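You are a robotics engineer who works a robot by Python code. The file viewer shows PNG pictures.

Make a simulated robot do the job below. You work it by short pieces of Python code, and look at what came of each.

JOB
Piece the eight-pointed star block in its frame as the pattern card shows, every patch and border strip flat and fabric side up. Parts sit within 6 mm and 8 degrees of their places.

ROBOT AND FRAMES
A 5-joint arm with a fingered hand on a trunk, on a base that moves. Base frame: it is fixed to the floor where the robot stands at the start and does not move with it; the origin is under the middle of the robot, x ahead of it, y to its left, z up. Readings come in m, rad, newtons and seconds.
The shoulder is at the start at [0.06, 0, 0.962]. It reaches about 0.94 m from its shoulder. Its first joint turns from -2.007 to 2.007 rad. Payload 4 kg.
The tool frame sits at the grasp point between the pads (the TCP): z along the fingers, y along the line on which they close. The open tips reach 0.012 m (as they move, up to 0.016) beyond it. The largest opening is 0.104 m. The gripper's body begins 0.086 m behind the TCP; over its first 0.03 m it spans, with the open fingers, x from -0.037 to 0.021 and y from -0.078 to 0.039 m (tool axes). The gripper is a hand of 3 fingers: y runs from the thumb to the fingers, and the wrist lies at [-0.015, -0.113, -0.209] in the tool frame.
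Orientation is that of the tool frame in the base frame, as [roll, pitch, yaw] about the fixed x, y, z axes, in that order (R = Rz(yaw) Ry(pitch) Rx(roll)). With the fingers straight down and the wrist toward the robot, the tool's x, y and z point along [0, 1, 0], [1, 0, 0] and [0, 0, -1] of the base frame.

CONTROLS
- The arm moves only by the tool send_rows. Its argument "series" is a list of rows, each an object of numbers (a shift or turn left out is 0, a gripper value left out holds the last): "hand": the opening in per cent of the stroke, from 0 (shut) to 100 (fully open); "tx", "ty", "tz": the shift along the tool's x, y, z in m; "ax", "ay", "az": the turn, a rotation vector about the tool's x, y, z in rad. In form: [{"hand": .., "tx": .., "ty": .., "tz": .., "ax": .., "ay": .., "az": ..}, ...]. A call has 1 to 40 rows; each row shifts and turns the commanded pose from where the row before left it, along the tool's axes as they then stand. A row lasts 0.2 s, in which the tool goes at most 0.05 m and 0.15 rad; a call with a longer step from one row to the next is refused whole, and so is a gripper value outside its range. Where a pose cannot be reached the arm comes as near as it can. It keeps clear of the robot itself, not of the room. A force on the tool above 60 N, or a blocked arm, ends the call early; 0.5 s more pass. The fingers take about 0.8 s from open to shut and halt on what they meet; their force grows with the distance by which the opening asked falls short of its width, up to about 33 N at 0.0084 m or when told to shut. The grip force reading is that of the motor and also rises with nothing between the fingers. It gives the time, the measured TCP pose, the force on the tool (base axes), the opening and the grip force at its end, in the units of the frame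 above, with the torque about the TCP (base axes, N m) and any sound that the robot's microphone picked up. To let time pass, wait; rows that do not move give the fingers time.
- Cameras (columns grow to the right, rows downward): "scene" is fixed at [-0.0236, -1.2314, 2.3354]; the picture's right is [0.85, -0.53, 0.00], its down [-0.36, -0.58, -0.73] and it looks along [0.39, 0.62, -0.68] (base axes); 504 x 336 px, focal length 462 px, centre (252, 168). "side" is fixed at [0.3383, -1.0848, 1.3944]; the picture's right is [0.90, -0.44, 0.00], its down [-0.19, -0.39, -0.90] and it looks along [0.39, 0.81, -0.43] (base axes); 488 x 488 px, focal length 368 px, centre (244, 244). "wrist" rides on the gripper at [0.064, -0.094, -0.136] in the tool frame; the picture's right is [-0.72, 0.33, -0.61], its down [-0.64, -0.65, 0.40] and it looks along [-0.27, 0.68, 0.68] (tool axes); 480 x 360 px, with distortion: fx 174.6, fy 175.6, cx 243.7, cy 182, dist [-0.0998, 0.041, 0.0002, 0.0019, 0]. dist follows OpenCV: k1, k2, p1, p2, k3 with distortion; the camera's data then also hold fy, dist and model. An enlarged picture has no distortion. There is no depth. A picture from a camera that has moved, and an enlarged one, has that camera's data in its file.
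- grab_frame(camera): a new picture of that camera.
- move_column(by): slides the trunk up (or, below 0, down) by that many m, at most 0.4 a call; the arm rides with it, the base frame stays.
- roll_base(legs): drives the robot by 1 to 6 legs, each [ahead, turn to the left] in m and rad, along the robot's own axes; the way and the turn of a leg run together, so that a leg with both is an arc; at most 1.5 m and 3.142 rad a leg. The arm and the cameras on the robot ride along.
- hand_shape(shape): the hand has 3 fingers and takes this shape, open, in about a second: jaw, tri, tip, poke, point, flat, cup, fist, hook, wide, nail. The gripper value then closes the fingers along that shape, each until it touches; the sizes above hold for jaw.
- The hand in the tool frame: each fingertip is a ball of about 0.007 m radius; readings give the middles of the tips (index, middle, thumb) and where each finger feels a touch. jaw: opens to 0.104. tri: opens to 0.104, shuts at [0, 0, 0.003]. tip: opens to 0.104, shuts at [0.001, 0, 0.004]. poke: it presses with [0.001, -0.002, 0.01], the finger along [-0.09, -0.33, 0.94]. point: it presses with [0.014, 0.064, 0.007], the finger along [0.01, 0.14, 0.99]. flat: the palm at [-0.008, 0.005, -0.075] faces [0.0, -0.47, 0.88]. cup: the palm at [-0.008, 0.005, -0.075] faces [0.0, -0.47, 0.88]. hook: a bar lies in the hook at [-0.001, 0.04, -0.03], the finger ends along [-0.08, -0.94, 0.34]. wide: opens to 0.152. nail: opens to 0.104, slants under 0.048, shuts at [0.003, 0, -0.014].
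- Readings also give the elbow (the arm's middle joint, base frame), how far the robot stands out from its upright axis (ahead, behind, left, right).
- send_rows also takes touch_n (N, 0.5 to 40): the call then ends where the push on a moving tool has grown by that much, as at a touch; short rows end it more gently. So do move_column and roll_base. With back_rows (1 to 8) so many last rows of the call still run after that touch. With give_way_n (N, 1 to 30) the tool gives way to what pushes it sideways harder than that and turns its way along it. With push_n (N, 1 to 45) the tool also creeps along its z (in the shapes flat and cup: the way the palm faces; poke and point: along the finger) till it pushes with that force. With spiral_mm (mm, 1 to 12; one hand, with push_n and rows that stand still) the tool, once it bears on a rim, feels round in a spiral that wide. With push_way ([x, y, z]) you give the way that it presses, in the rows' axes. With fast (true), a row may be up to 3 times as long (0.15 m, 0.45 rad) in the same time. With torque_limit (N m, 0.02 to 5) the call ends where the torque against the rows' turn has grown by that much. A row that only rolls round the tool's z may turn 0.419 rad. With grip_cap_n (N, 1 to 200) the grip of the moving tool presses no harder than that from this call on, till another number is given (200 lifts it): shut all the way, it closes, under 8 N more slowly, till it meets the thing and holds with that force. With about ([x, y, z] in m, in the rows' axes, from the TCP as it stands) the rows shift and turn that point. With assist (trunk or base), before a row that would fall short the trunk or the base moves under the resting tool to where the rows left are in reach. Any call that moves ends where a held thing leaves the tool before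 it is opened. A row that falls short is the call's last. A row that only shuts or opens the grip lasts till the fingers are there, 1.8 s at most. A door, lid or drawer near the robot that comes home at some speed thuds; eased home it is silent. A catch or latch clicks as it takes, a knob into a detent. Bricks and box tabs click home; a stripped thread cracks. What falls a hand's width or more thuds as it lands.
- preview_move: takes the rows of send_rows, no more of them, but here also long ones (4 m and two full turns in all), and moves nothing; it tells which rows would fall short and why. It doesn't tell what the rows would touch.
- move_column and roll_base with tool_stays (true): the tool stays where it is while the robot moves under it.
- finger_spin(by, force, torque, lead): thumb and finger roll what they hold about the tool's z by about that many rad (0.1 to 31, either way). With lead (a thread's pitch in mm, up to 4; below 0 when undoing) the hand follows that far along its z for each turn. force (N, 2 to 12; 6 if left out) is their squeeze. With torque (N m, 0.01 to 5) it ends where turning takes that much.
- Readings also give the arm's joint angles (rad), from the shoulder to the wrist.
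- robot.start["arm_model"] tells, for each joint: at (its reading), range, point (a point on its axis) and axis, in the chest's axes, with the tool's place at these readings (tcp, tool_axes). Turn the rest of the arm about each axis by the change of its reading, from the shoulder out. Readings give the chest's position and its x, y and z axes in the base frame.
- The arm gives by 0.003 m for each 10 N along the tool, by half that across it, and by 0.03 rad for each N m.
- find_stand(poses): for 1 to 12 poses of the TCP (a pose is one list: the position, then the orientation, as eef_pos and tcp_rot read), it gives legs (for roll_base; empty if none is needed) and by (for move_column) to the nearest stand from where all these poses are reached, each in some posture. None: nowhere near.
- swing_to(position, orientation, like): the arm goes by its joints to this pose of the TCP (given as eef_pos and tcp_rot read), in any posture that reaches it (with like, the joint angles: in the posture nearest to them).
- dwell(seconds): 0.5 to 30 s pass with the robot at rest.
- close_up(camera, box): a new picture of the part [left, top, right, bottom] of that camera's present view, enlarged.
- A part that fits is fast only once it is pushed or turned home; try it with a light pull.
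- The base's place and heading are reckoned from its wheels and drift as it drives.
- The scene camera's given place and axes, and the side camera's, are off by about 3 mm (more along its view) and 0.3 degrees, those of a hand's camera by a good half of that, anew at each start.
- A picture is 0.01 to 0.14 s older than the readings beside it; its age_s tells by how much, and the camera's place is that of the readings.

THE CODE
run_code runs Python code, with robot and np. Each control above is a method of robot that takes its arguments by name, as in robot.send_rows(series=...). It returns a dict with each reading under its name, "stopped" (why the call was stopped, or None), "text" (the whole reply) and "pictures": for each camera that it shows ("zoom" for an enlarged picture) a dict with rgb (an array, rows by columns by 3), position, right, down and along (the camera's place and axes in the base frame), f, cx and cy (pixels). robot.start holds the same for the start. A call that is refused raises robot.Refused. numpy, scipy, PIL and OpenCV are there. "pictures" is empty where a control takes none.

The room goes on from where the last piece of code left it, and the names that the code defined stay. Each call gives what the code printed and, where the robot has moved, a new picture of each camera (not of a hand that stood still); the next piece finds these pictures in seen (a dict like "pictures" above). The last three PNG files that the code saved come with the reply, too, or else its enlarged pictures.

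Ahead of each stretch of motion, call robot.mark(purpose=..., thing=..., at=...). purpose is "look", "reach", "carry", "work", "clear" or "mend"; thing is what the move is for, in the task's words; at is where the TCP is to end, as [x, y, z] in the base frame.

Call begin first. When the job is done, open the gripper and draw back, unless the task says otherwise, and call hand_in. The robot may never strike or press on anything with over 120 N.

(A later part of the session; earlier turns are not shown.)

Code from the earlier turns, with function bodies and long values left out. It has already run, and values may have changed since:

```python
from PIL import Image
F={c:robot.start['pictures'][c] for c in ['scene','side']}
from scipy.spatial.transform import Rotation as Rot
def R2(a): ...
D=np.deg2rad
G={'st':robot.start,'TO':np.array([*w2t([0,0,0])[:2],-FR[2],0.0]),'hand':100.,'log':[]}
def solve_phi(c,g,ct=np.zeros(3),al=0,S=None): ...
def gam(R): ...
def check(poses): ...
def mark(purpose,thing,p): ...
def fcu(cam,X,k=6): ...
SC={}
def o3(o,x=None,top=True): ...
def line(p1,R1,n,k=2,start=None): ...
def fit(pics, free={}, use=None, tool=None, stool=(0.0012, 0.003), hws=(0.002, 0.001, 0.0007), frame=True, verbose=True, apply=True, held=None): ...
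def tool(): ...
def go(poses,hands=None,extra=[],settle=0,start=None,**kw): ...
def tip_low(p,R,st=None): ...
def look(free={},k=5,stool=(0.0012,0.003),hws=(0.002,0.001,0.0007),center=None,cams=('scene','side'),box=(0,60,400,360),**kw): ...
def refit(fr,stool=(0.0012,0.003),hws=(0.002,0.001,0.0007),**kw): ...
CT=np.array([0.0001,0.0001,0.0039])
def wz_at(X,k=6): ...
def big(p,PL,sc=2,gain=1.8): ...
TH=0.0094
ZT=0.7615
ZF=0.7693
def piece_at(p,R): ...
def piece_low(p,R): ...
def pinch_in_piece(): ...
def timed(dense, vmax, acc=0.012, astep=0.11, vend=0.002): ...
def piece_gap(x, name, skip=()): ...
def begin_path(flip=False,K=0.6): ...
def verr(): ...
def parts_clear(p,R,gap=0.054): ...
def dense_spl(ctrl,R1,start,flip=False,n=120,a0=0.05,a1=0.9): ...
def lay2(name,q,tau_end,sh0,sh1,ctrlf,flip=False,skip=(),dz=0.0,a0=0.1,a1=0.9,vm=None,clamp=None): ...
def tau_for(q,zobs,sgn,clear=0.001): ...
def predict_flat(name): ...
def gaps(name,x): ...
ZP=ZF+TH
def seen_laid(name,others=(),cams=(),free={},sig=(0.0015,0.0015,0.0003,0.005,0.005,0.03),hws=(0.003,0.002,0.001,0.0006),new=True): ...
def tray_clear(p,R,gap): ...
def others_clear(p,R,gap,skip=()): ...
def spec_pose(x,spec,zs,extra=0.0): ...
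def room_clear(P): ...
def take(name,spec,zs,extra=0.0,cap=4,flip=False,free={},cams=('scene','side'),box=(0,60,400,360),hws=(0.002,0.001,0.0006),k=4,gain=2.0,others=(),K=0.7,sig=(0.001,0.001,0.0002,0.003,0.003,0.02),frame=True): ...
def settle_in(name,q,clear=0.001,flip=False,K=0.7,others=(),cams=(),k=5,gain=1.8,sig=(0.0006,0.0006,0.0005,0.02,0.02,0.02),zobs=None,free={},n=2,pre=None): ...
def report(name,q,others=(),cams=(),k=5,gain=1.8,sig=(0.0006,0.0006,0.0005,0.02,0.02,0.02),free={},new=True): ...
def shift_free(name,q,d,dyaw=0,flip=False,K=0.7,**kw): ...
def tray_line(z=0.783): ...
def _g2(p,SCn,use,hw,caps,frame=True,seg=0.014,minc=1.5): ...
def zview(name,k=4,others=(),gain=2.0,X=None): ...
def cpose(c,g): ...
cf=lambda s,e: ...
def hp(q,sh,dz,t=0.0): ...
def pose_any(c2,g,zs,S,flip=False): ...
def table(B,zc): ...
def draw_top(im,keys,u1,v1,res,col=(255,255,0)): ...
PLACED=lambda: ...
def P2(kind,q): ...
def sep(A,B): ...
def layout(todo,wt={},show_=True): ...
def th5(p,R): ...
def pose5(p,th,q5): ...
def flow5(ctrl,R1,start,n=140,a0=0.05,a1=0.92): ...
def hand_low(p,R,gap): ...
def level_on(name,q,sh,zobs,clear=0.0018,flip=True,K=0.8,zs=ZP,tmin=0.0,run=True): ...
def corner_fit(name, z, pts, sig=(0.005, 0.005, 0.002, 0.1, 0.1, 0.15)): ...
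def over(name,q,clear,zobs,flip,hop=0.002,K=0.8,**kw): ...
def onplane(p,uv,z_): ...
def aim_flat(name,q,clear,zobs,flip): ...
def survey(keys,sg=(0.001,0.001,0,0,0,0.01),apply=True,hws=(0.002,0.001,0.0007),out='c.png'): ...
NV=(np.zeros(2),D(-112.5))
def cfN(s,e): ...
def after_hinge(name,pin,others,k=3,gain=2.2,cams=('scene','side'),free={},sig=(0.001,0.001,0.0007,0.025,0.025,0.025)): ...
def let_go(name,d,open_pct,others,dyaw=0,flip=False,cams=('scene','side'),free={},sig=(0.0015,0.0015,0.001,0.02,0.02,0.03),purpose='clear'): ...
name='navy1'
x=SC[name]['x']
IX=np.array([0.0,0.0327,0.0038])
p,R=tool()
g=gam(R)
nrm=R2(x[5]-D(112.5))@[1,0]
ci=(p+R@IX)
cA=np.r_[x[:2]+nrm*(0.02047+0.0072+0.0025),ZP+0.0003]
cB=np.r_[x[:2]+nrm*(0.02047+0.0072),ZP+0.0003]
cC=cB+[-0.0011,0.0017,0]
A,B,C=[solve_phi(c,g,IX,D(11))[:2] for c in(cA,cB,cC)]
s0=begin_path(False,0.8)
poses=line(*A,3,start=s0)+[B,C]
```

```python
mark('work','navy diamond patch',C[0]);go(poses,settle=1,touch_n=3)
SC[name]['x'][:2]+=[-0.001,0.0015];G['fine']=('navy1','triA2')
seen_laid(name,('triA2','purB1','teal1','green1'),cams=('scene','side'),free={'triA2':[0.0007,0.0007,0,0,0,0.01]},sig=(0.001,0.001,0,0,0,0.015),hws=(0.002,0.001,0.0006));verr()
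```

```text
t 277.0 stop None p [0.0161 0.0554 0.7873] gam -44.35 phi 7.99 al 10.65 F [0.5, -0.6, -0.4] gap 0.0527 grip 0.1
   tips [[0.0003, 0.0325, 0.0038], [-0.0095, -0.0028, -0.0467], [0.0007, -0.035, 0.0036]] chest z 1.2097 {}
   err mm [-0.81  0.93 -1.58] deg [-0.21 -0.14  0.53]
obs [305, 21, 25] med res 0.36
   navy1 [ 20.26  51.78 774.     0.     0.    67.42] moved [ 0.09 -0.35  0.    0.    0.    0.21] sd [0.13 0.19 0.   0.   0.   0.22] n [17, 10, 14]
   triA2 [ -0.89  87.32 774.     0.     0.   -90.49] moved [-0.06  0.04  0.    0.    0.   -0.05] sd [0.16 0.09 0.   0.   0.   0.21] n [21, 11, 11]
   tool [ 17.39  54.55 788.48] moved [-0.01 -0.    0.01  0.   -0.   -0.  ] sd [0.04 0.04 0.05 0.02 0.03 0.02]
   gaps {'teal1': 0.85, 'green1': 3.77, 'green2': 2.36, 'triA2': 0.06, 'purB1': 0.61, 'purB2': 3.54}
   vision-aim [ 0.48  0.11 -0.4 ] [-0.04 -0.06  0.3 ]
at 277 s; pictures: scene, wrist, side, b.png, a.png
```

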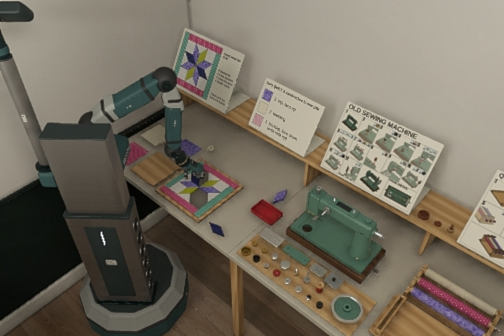

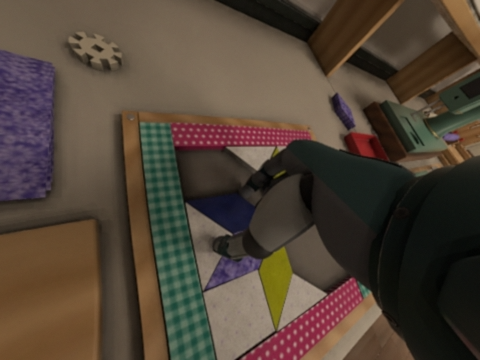

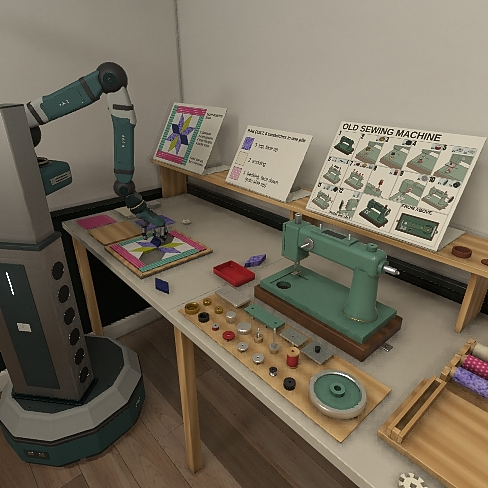

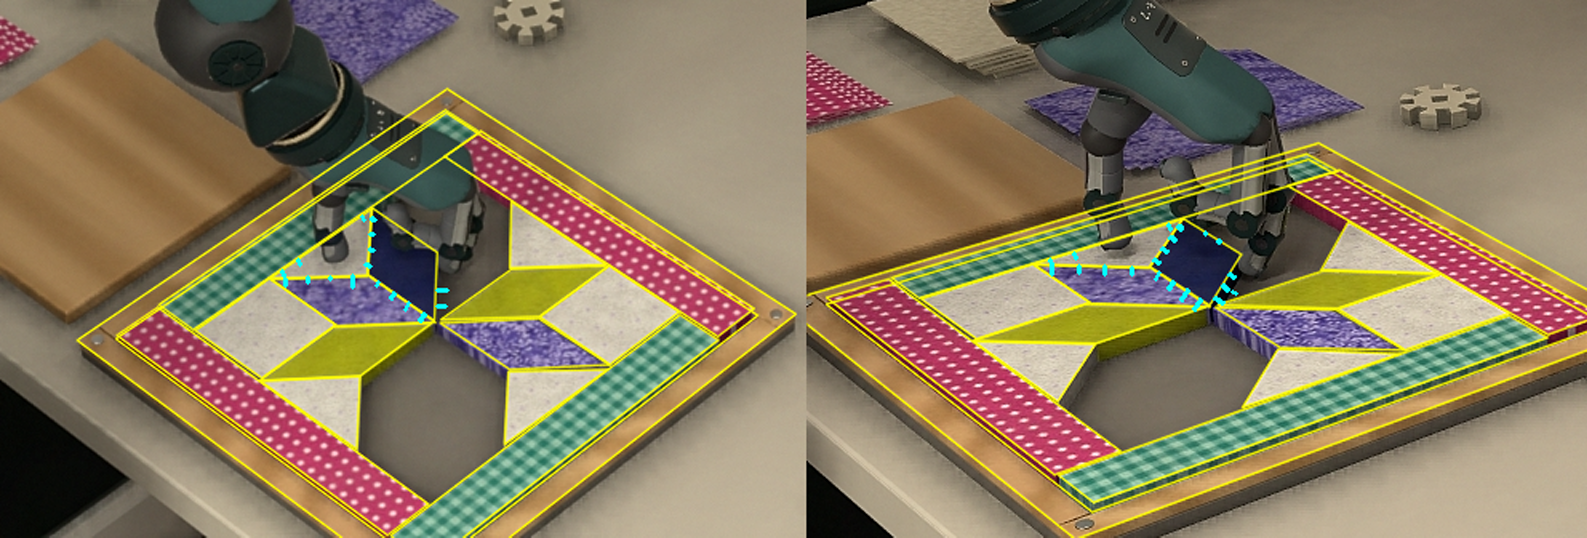

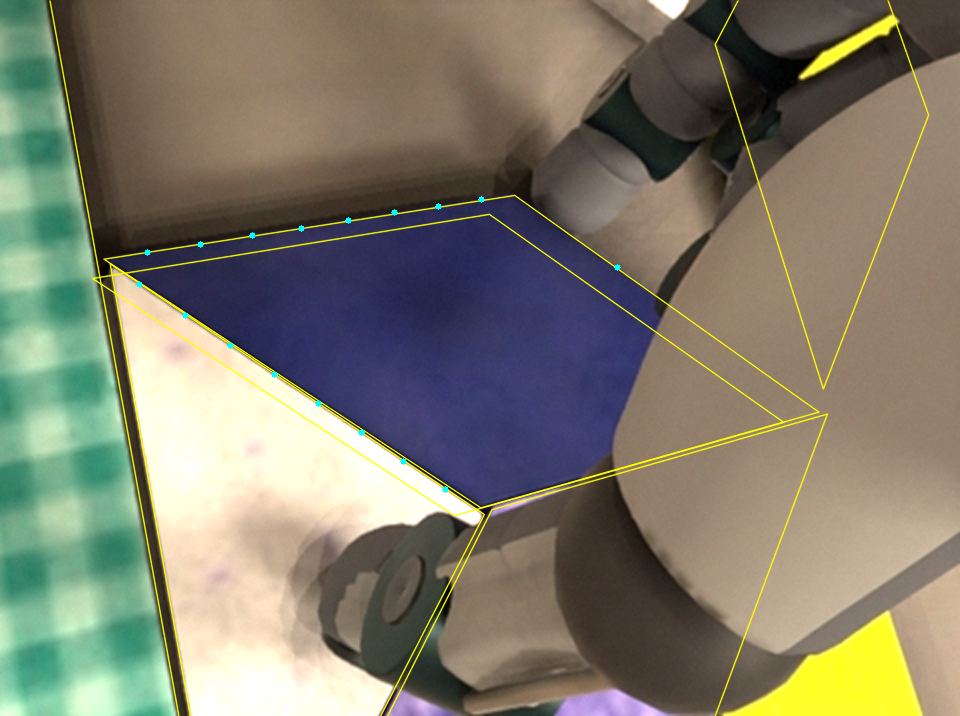

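```python
def reach2(name,spec,zs,thing,gap,away,hover=0.010,lift0=0.04,lift=0.03,mid=[],run=True,skip=(),a0=0.08,a1=0.9):
    G['thing']=thing;p1,R1,ph=spec_pose(SC[name]['x'],spec,zs);hv=p1+[0,0,hover];s0=begin_path();d=hv-s0[0];d[2]=0;aw=np.r_[away,0]
    ctrl=[s0[0]+aw+[0,0,0.004],s0[0]+aw*1.5+[0,0,lift0*0.6],s0[0]+[0,0,lift0]+d*0.15]+list(mid)+[hv+[0,0,lift]-d*0.15,hv+[0,0,lift*0.5],hv]
    dn=dense_spl(ctrl,R1,s0,False,n=200,a0=a0,a1=a1);poses=timed(dn,0.038,astep=0.12);assert check(poses)
    print('phi %.1f'%np.degrees(ph),'clear',np.min([parts_clear(*x,gap) for x in dn[::5]],0),'tray %.4f'%min(tray_clear(*x,gap) for x in dn[::4]),'pieces',min(others_clear(*x,gap,(name,)+tuple(skip)) for x in dn[20::4]),'first rows',[np.round((x[0]-s0[0])*1e3,1) for x in poses[:2]])
    hands=[None]*len(poses)
    if abs(gap-G['st']['finger_gap'])>0.0035: hands[min(4,len(poses)-1)]=gap/0.00104
    if run: mark('reach',thing,p1);go(poses,hands,settle=1)
    return poses
G['fine']=('navy2',)
Pn=[fcu(cm,SC['navy2']['x'][:3],6) for cm in F];fit(Pn,free={'navy2':[0.002,0.002,0,0,0,0.03]},hws=(0.003,0.002,0.001,0.0007))
reach2('navy2',NV,ZT,'navy diamond patch',0.052,np.array([0.003,-0.003]),hover=0.009)
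look(free={'navy2':[0.001,0.001,0.0002,0.002,0.002,0.01]},stool=(0.003,0.003,0.002,0.003,0.003,0.005),center=SC['navy2']['x'][:3],box=(0,0,400,360),hws=(0.005,0.003,0.0015,0.0007));verr()
zview('navy2',k=3,gain=2.5)
```

```text
obs [20, 20] med res 0.35
   navy2 [-121.01 -236.55  766.2     0.      0.     83.47] moved [-0.88  0.11  0.    0.    0.    0.01] sd [0.08 0.17 0.   0.   0.   0.15] n [20, 20]
n 14 bad [] q_end [ 1.8411  1.1281  2.0405 -0.8616 -0.819 ] wrist dist 0.345 0.427
phi -32.8 clear [0.151  0.1186 0.1599 0.2752 0.2878 0.2497] tray 0.1210 pieces (0.0032, 'navy1') first rows [array([ 2.4, -3.1,  7.3]), array([ -1.1, -12.4,  23.5])]
t 280.4 stop None p [-0.119  -0.2334  0.781 ] gam -28.66 phi -32.66 al 0.13 F [0.5, -0.4, -0.4] gap 0.0527 grip 0.1
   tips [[0.0003, 0.0325, 0.0038], [-0.0095, -0.0028, -0.0467], [0.0007, -0.035, 0.0036]] chest z 1.2097 {}
   err mm [ 1.17  1.33 -0.63] deg [0.16 0.05 0.37]
obs [124, 20, 20] med res 0.30
   navy2 [-120.78 -236.23  765.89    0.02    0.01   83.38] moved [ 0.24  0.32 -0.31  0.02  0.01 -0.1 ] sd [0.1  0.18 0.13 0.11 0.1  0.14] n [29, 20, 20]
   tool [-117.91 -232.81  781.88] moved [ 1.04  0.59  0.88  0.05  0.13 -0.18] sd [0.11 0.08 0.22 0.06 0.06 0.03]
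   vision-aim [2.2  1.92 0.25] [0.21 0.19 0.19]
at 280 s; pictures: scene, wrist, side, b.png, a.png
```

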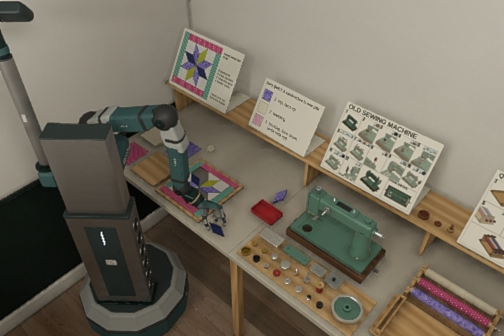

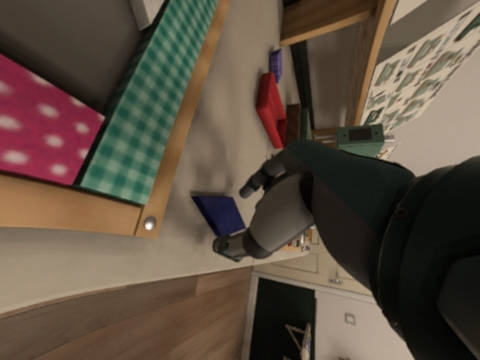

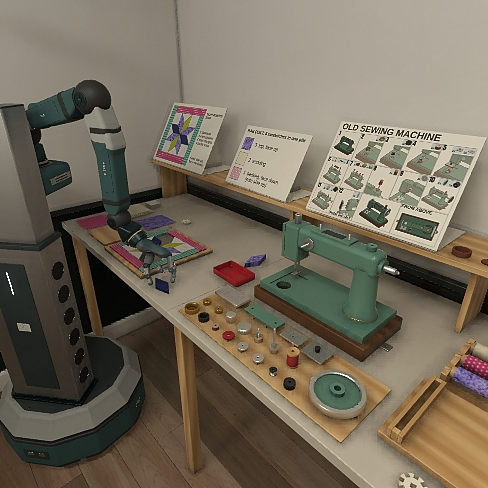

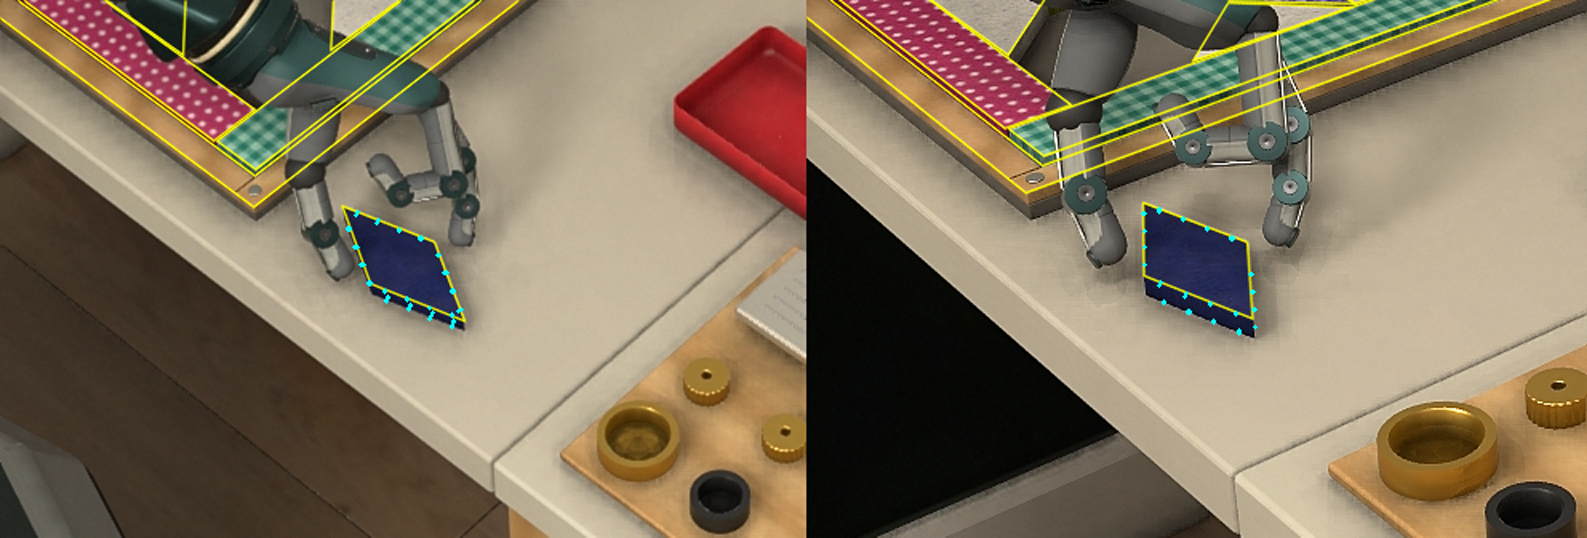

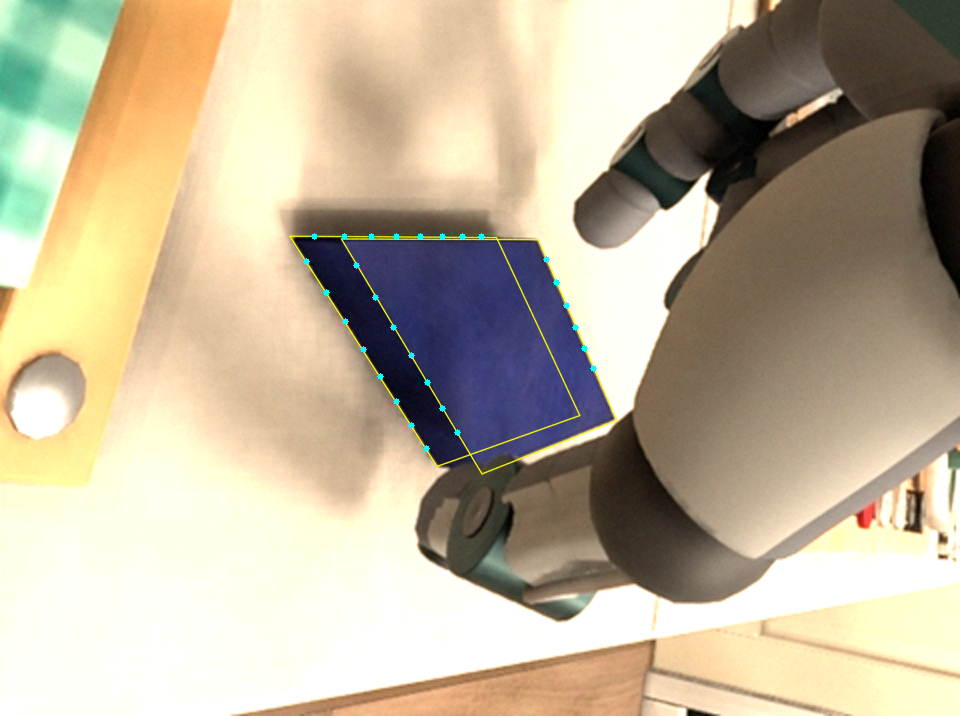

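```python
take('navy2',NV,ZT,extra=0.0003,cap=4,box=(0,0,400,360),gain=2.5,K=0.8)
ob,cs=G['obs'],G['cams'];PS=survey(['navy1','triB2','green1'],apply=False);G['obs'],G['cams']=ob,cs
```

```text
t 282.4 stop None p [-0.1203 -0.234   0.7729] gam -28.78 phi -32.95 al 0.22 F [-0.3, 0.2, 0.1] gap 0.0387 grip 4.1
   tips [[0.0, 0.0248, 0.0039], [-0.0089, -0.0036, -0.0513], [-0.0003, -0.0278, 0.0036]] chest z 1.2097 {'touch': [[-0.0007, 0.0201, 0.0031], None, [0.0002, -0.0221, 0.0028]]}
   err mm [-0.37  0.46 -0.04] deg [-0.19  0.36  0.35]
obs [108, 14, 17] med res 0.26
   navy2 [-121.13 -235.52  765.96    0.06   -0.05   83.72] moved [ 0.    0.51  0.07  0.04 -0.06  0.34] sd [0.1  0.19 0.12 0.16 0.15 0.16] n [21, 14, 17]
   tool [-119.07 -234.36  773.06] moved [-0.01  0.01 -0.1   0.04 -0.03 -0.01] sd [0.11 0.08 0.19 0.06 0.05 0.03]
   vision-aim [0.81 0.06 0.12] [0.09 0.28 0.19]
   in hand [ 2.14 -1.21  7.07] hold_phi -32.7 tips above its bottom [1.2 0.9] pinch in piece [-0.5 -1.2  3.8] -112.7
obs [38, 35] med res 0.36
   navy1 [ 20.23  51.37 774.     0.     0.    67.66] moved [-0.03 -0.42  0.    0.    0.    0.24] sd [0.19 0.3  0.   0.   0.   0.3 ] n [8, 9]
   triB2 [  87.47    0.22  774.      0.      0.   -179.85] moved [-0.45 -0.89  0.    0.    0.    0.31] sd [0.13 0.22 0.   0.   0.   0.27] n [14, 14]
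   green1 [ 52.42 -21.56 774.     0.     0.   -22.58] moved [ 0.3  -0.77  0.    0.    0.    0.44] sd [0.39 0.18 0.   0.   0.   0.32] n [16, 12]
at 282 s; pictures: scene, wrist, side, b.png, a.png, c.png
```

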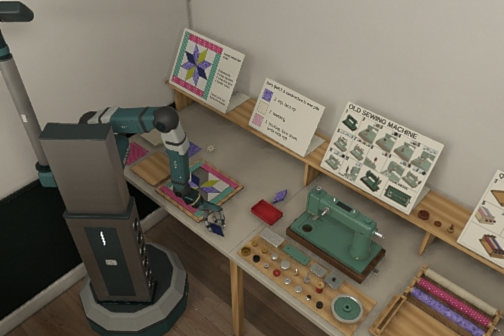

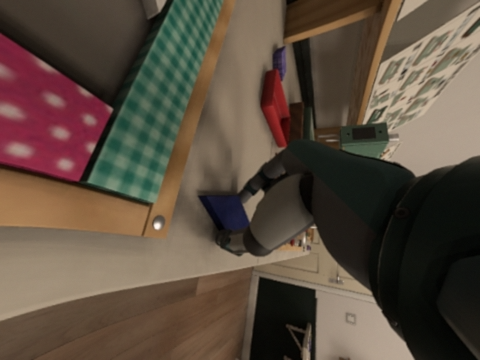

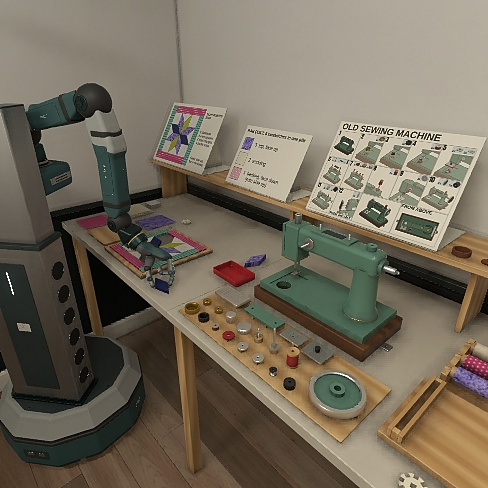

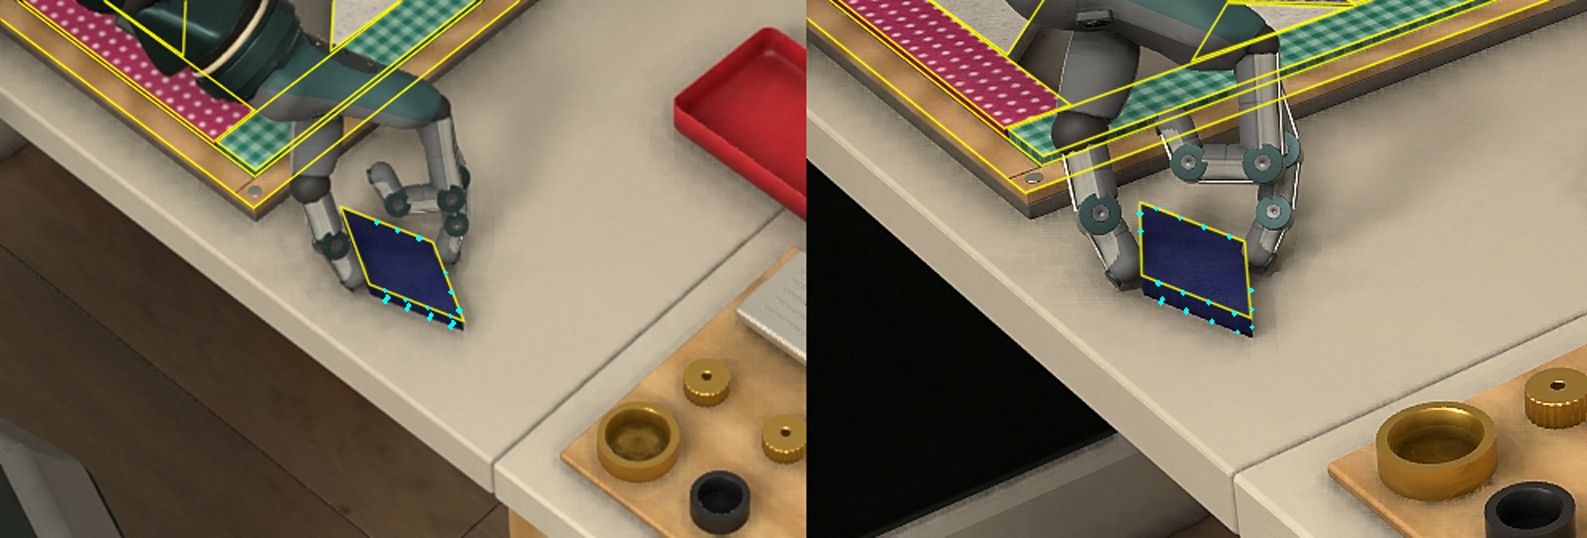

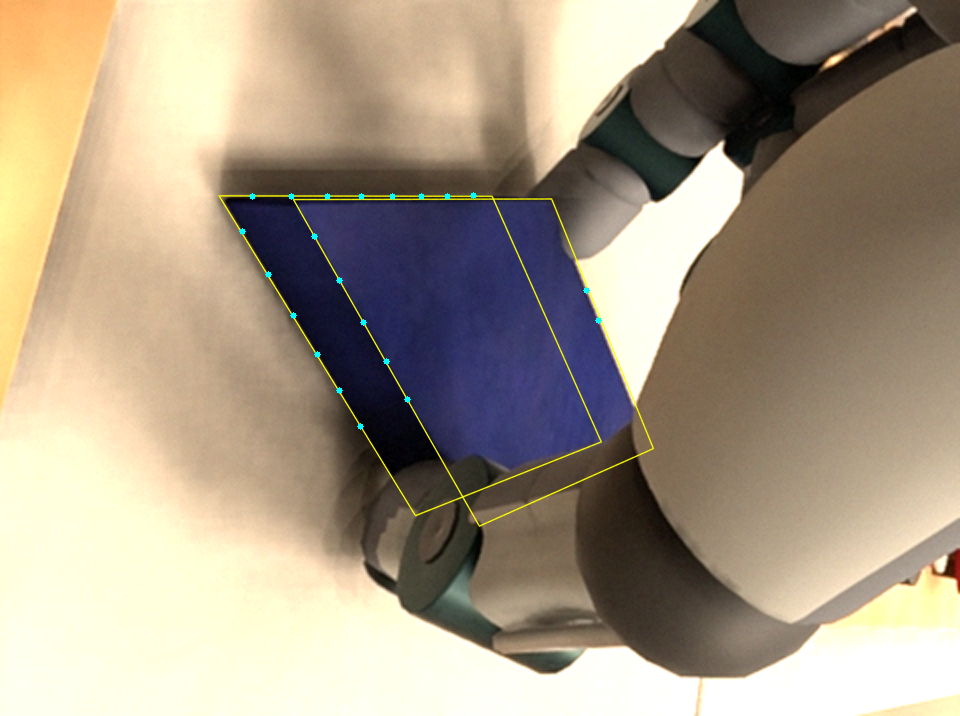

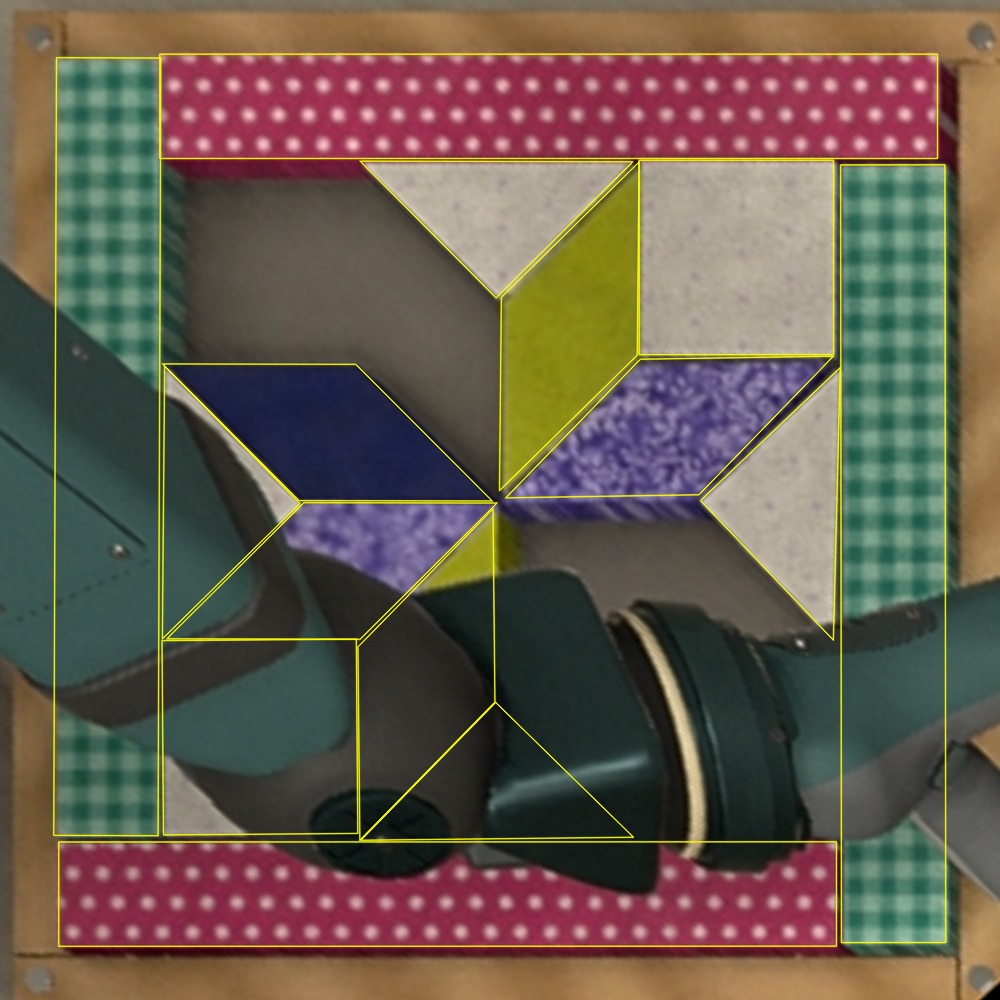

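```python
name='navy2';qN=np.array([-0.0208,-0.0507,D(67.4)]);te=tau_for(qN,(ZP,ZF),1,0.0045);print(np.degrees(te),gaps(name,np.r_[qN[:2],ZF+TH/2,0,0,qN[2]]))
def cfN(s,e):
    d=e-s;d[2]=0
    return [s+[0,0,0.035],s+[0,0,0.062]+d*0.15,e+[0,0,0.035]-d*0.12,e+[0,0,0.016]]
poses=lay2(name,qN,te,(-0.005,0.009),(-0.003,0.0035),cfN,a0=0.12,a1=0.9)
print([(np.round(piece_low(*x)[:,2].min(),3),np.round(piece_gap(piece_at(*x),name)[0],3)) for x in poses[:10]])
```

```text
14.915903897278701 {'teal2': 2.2, 'green1': 3.17, 'green2': 4.11, 'navy1': 2.61, 'purB1': 2.01, 'purB2': 0.85, 'triB1': -0.56}
tilt 31.8 gap on the way (np.float64(0.0064517450564106765), 'teal2') on the arc (np.float64(0.003993524337684205), 'triB1') room 0.0912
n 13 bad [] q_end [ 1.502   1.0065  2.2877 -0.7985 -0.002 ] wrist dist 0.337 0.427
clear [0.1481 0.1222 0.1577 0.271  0.3019 0.2468] tips end [0.7832 0.7826]
[(np.float64(0.77), np.float64(0.032)), (np.float64(0.788), np.float64(0.028)), (np.float64(0.807), np.float64(0.033)), (np.float64(0.812), np.float64(0.04)), (np.float64(0.811), np.float64(0.038)), (np.float64(0.807), np.float64(0.031)), (np.float64(0.803), np.float64(0.024)), (np.float64(0.796), np.float64(0.017)), (np.float64(0.786), np.float64(0.007)), (np.float64(0.774), np.float64(0.007))]
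at 282 s; pictures: none, as the robot has not moved
```

```python
def cfN(s,e):
    d=e-s;d[2]=0
    return [s+[0,0,0.035],s+[0,0,0.062]+d*0.15,e+[0,0,0.04]-d*0.08,e+[0,0,0.018]]
poses=lay2(name,qN,te,(-0.005,0.009),(-0.003,0.0035),cfN,a0=0.12,a1=0.9)
mark('carry',G['thing'],poses[-1][0]);go(poses,settle=1)
after_hinge(name,G['pin'],('triB1','purB2','teal2','green2'),sig=(0.002,0.002,0.001,0.04,0.04,0.04));print(pinch_in_piece())
```

```text
tilt 31.8 gap on the way (np.float64(0.007228271592848931), 'teal2') on the arc (np.float64(0.003993524337684205), 'triB1') room 0.0912
n 13 bad [] q_end [ 1.502   1.0065  2.2877 -0.7985 -0.002 ] wrist dist 0.335 0.427
clear [0.1481 0.1222 0.1577 0.271  0.3019 0.2468] tips end [0.7832 0.7826]
t 285.4 stop None p [-0.0255 -0.0526  0.7925] gam -45.14 phi 0.00 al -0.26 F [0.2, 0.4, 1.0] gap 0.0386 grip 4.0
   tips [[0.0, 0.0248, 0.0039], [-0.0092, -0.0033, -0.0538], [-0.0003, -0.0278, 0.0036]] chest z 1.2097 {'touch': [[0.0002, 0.0186, 0.0036], None, [-0.0002, -0.0217, 0.0029]]}
   err mm [ 0.23 -1.72 -1.6 ] deg [-0.14 -0.23  0.06]
tilt now 13.8
obs [363, 10, 12] med res 0.37
   navy2 [-24.67 -50.92 785.91  -6.64 -14.05  66.81] moved [-0.12  0.14  0.21 -1.31 -1.29 -0.53] sd [0.15 0.2  0.2  0.89 0.42 0.21] n [21, 10, 12]
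   tool [-24.42 -52.62 793.26] moved [-0.01  0.    0.    0.    0.   -0.  ] sd [0.03 0.04 0.05 0.02 0.02 0.01]
   reading-vision [-1.1   0.06 -0.76] in hand [ 1.02 -1.41  7.34] change [ 0.02 -0.18 -0.21] [-0.72  1.69  0.62] hold_phi -15.4 
   tips low [0.7824 0.7817] piece low [0.7943 0.7788 0.7684 0.7839]
   vision-aim [ 1.32 -1.78 -0.84] [-0.03 -0.22 -0.12]
[[-0.004  -0.002   0.7943]
 [-0.0438 -0.0411  0.7788]
 [-0.0435 -0.0981  0.7684]
 [-0.0036 -0.059   0.7839]] [-22.4  -48.91  66.81] {'teal2': 4.21, 'green1': 4.14, 'green2': 2.23, 'navy1': 1.0, 'purB1': 0.67, 'purB2': 1.96, 'triB1': 2.35} (np.float64(0.00235158465960153), 'triB1')
(array([-0.0006, -0.0015,  0.0035]), array([-0.3777, -0.9258, -0.0119]))
at 285 s; pictures: scene, wrist, side, b.png, a.png
```

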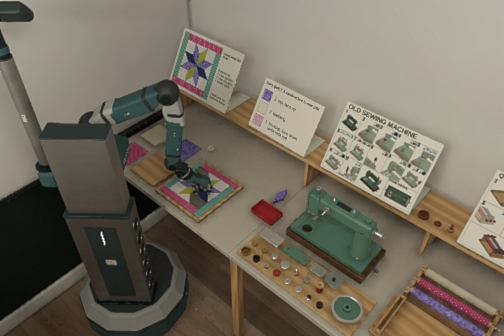

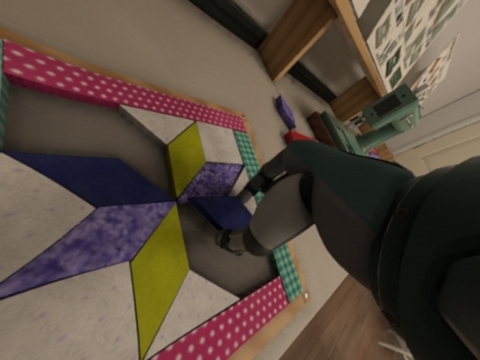

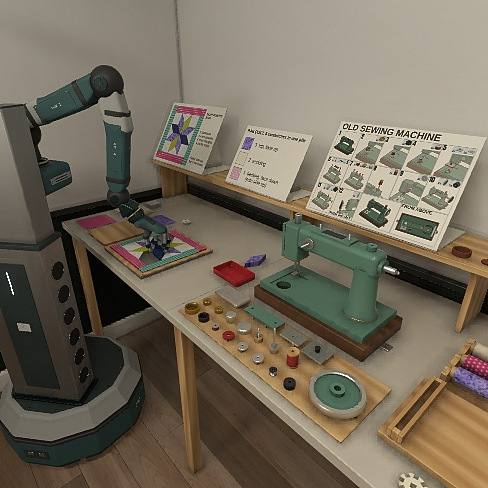

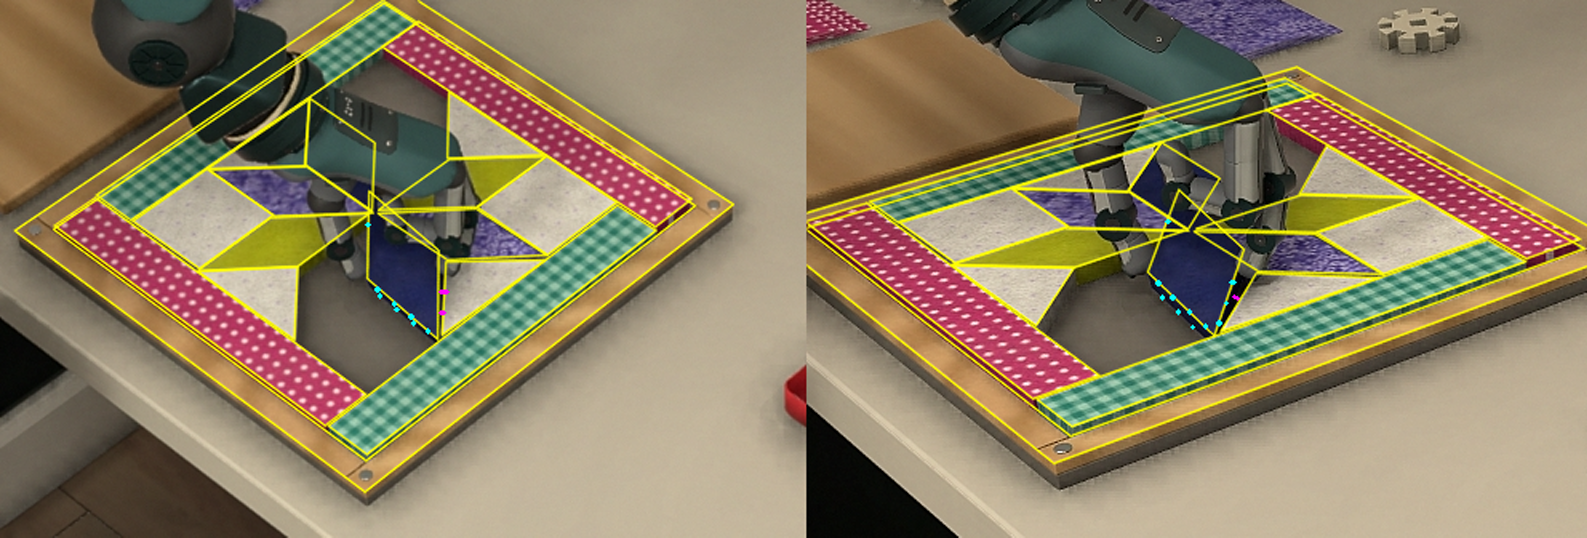

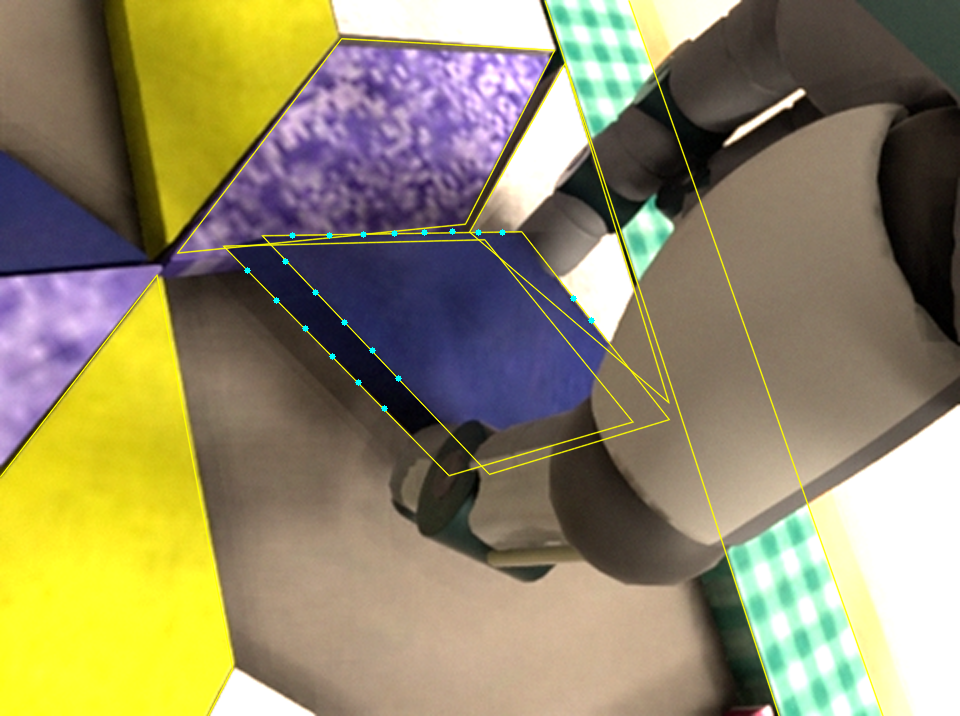

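```python
ks=['purB2','triB1','green1','purB1','green2','navy1','triA1','triA2','sqA2','triB2'];G['fine']=tuple(ks)+('navy2',)
G['pics']=[G['pics'][0]]
refit({k:[0.0005,0.0005,0,0,0,0.006] for k in ks},stool=(0.0004,0.0015),tool=tool(),hws=(0.001,0.0007,0.0005));G['fine']=('navy2',)
xf=predict_flat(name);print(np.round(xf[[0,1,5]]*[1e3,1e3,57.3],2),gaps(name,xf))
z=wz_at(np.array([0,0,ZP]),k=6);Image.fromarray(big(z,[o3(SC[k]) for k in ks],sc=2,gain=1.8)).save('b.png')
```

```text
obs [495] med res 0.25
   purB2 [ 20.45 -50.15 774.    -0.01   0.01 113.14] moved [-1.45  0.73  0.    0.    0.   -0.26] sd [0.13 0.22 0.   0.   0.   0.18] n [27]
   triB1 [ -0.92 -87.15 774.     0.     0.    88.64] moved [-0.09  0.25  0.    0.    0.    0.07] sd [0.3  0.28 0.   0.   0.   0.29] n [10]
   green1 [ 51.32 -21.38 774.     0.     0.   -22.96] moved [-0.8  -0.59  0.    0.    0.    0.06] sd [0.14 0.1  0.   0.   0.   0.12] n [40]
   purB1 [-21.09  50.18 773.98  -0.     0.   111.99] moved [ 0.19 -0.23  0.    0.    0.   -0.37] sd [0.16 0.19 0.   0.   0.   0.18] n [28]
   green2 [-52.52  21.58 774.     0.     0.   -22.24] moved [-0.17 -0.49  0.    0.    0.   -0.35] sd [0.17 0.09 0.   0.   0.   0.15] n [30]
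   navy1 [ 20.35  51.97 774.     0.     0.    67.6 ] moved [0.08 0.18 0.   0.   0.   0.18] sd [0.13 0.17 0.   0.   0.   0.15] n [32]
   triA1 [-87.77   0.88 773.95  -0.08  -0.1    0.69] moved [ 0.21 -0.1   0.    0.    0.    0.06] sd [0.09 0.13 0.   0.   0.   0.16] n [25]
   triA2 [ -0.97  87.48 774.     0.     0.   -90.45] moved [-0.08  0.16  0.    0.    0.    0.04] sd [0.14 0.12 0.   0.   0.   0.22] n [14]
   sqA2 [-71.07  72.05 774.04  -0.01   0.06  90.39] moved [ 0.04  0.03  0.    0.    0.   -0.06] sd [0.13 0.1  0.   0.   0.   0.19] n [15]
   triB2 [  87.61    0.61  774.      0.      0.   -180.03] moved [-0.31 -0.5   0.    0.    0.    0.13] sd [0.1  0.15 0.   0.   0.   0.2 ] n [35]
   tool [-24.43 -52.68 793.24] moved [-0.01 -0.06 -0.01  0.   -0.01  0.01] sd [0.05 0.05 0.05 0.02 0.03 0.02]
[-22.4  -48.91  66.81] {'teal2': 4.21, 'green1': 3.33, 'green2': 1.87, 'navy1': 1.25, 'purB1': 0.33, 'purB2': 0.73, 'triB1': 2.16}
at 285 s; pictures: a.png, b.png
```

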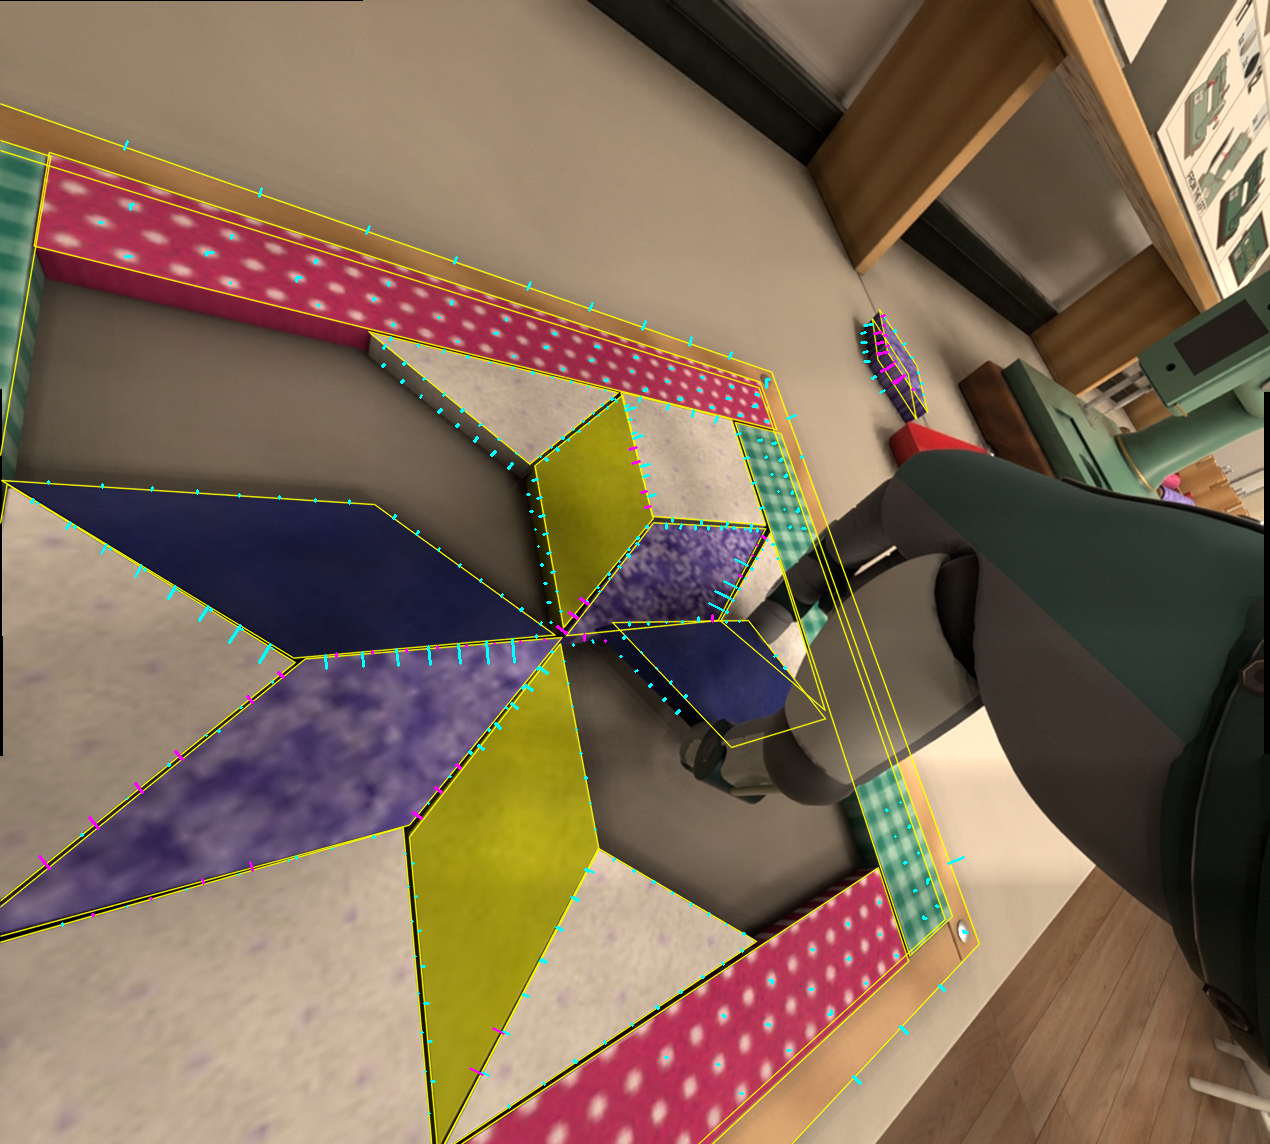

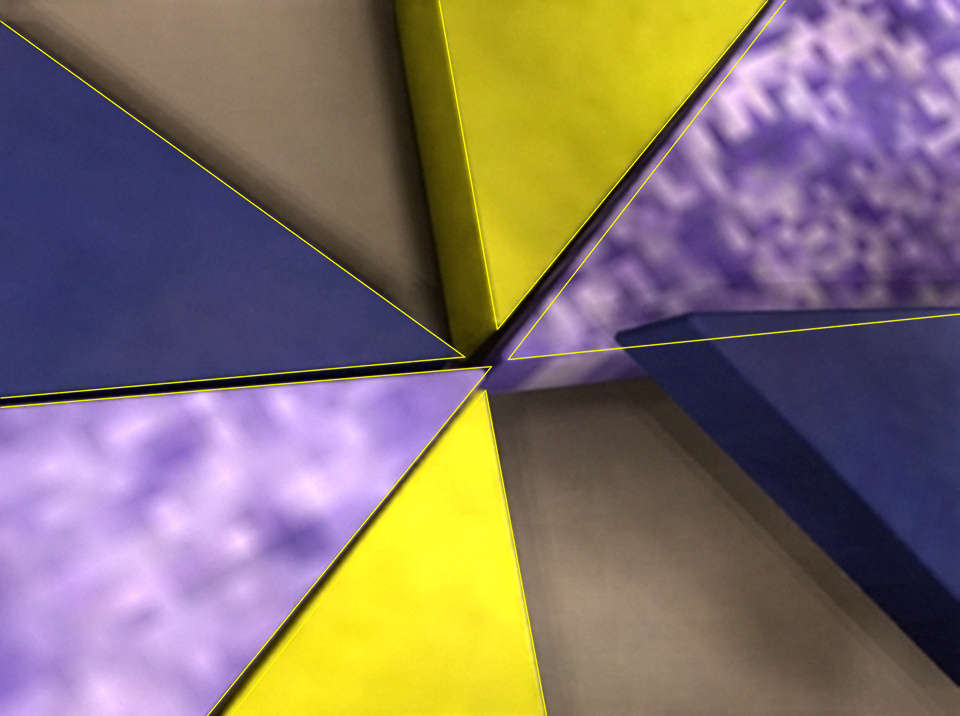

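```python
for d,dy in[((0,-0.0012),0.5),((-0.0002,-0.0014),0.7),((-0.0003,-0.0014),0.3),((-0.0003,-0.0012),0.0)]:
    x=xf.copy();x[:2]+=d;x[5]+=D(dy);print(d,dy,gaps(name,x))
```

```text
(0, -0.0012) 0.5 {'teal2': 2.82, 'green1': 3.75, 'green2': 2.29, 'navy1': 1.68, 'purB1': 1.35, 'purB2': 1.15, 'triB1': 0.87}
(-0.0002, -0.0014) 0.7 {'teal2': 2.55, 'green1': 4.12, 'green2': 2.16, 'navy1': 2.05, 'purB1': 1.7, 'purB2': 1.52, 'triB1': 0.7}
(-0.0003, -0.0014) 0.3 {'teal2': 2.7, 'green1': 3.87, 'green2': 2.4, 'navy1': 1.8, 'purB1': 1.63, 'purB2': 1.27, 'triB1': 1.11}
(-0.0003, -0.0012) 0.0 {'teal2': 3.01, 'green1': 3.61, 'green2': 2.52, 'navy1': 1.55, 'purB1': 1.38, 'purB2': 1.01, 'triB1': 1.51}
at 285 s; pictures: none, as the robot has not moved
```

```python
let_go('navy2',[-0.0002,-0.0011,-0.0008],50,('triB1','purB2','teal2','green2'),dyaw=D(0.2))
```

```text
move [-0.18 -1.08 -0.8 ] [-0.23  0.23  0.35]
t 286.9 stop None p [-0.0262 -0.0534  0.7915] gam -44.62 phi -0.63 al -0.26 F [0.2, -0.4, -0.2] gap 0.052 grip 0.0
   tips [[0.0004, 0.0332, 0.0042], [-0.0087, -0.0036, -0.0481], [0.0001, -0.0339, 0.0034]] chest z 1.2097 {}
   err mm [-1.57  0.35 -0.94] deg [-0.33  0.21  0.49]
obs [369, 14, 19] med res 0.28
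   navy2 [-24.16 -50.72 773.66  -0.11  -0.41  68.63] moved [-1.56 -0.71 -0.34 -0.11 -0.41  1.63] sd [0.16 0.16 0.16 0.49 0.32 0.23] n [26, 14, 19]
   tool [-24.8  -53.1  792.25] moved [-0.   -0.    0.    0.01 -0.    0.  ] sd [0.03 0.03 0.05 0.02 0.02 0.01]
   gaps {'teal2': 1.72, 'green2': 2.19, 'navy1': 4.67, 'purB1': 3.57, 'purB2': 3.64, 'triB1': 0.57}
[[-0.0046 -0.0008  0.7693]
 [-0.0448 -0.0426  0.7689]
 [-0.0437 -0.1006  0.7686]
 [-0.0035 -0.0588  0.769 ]]
at 287 s; pictures: scene, wrist, side, b.png, a.png
```

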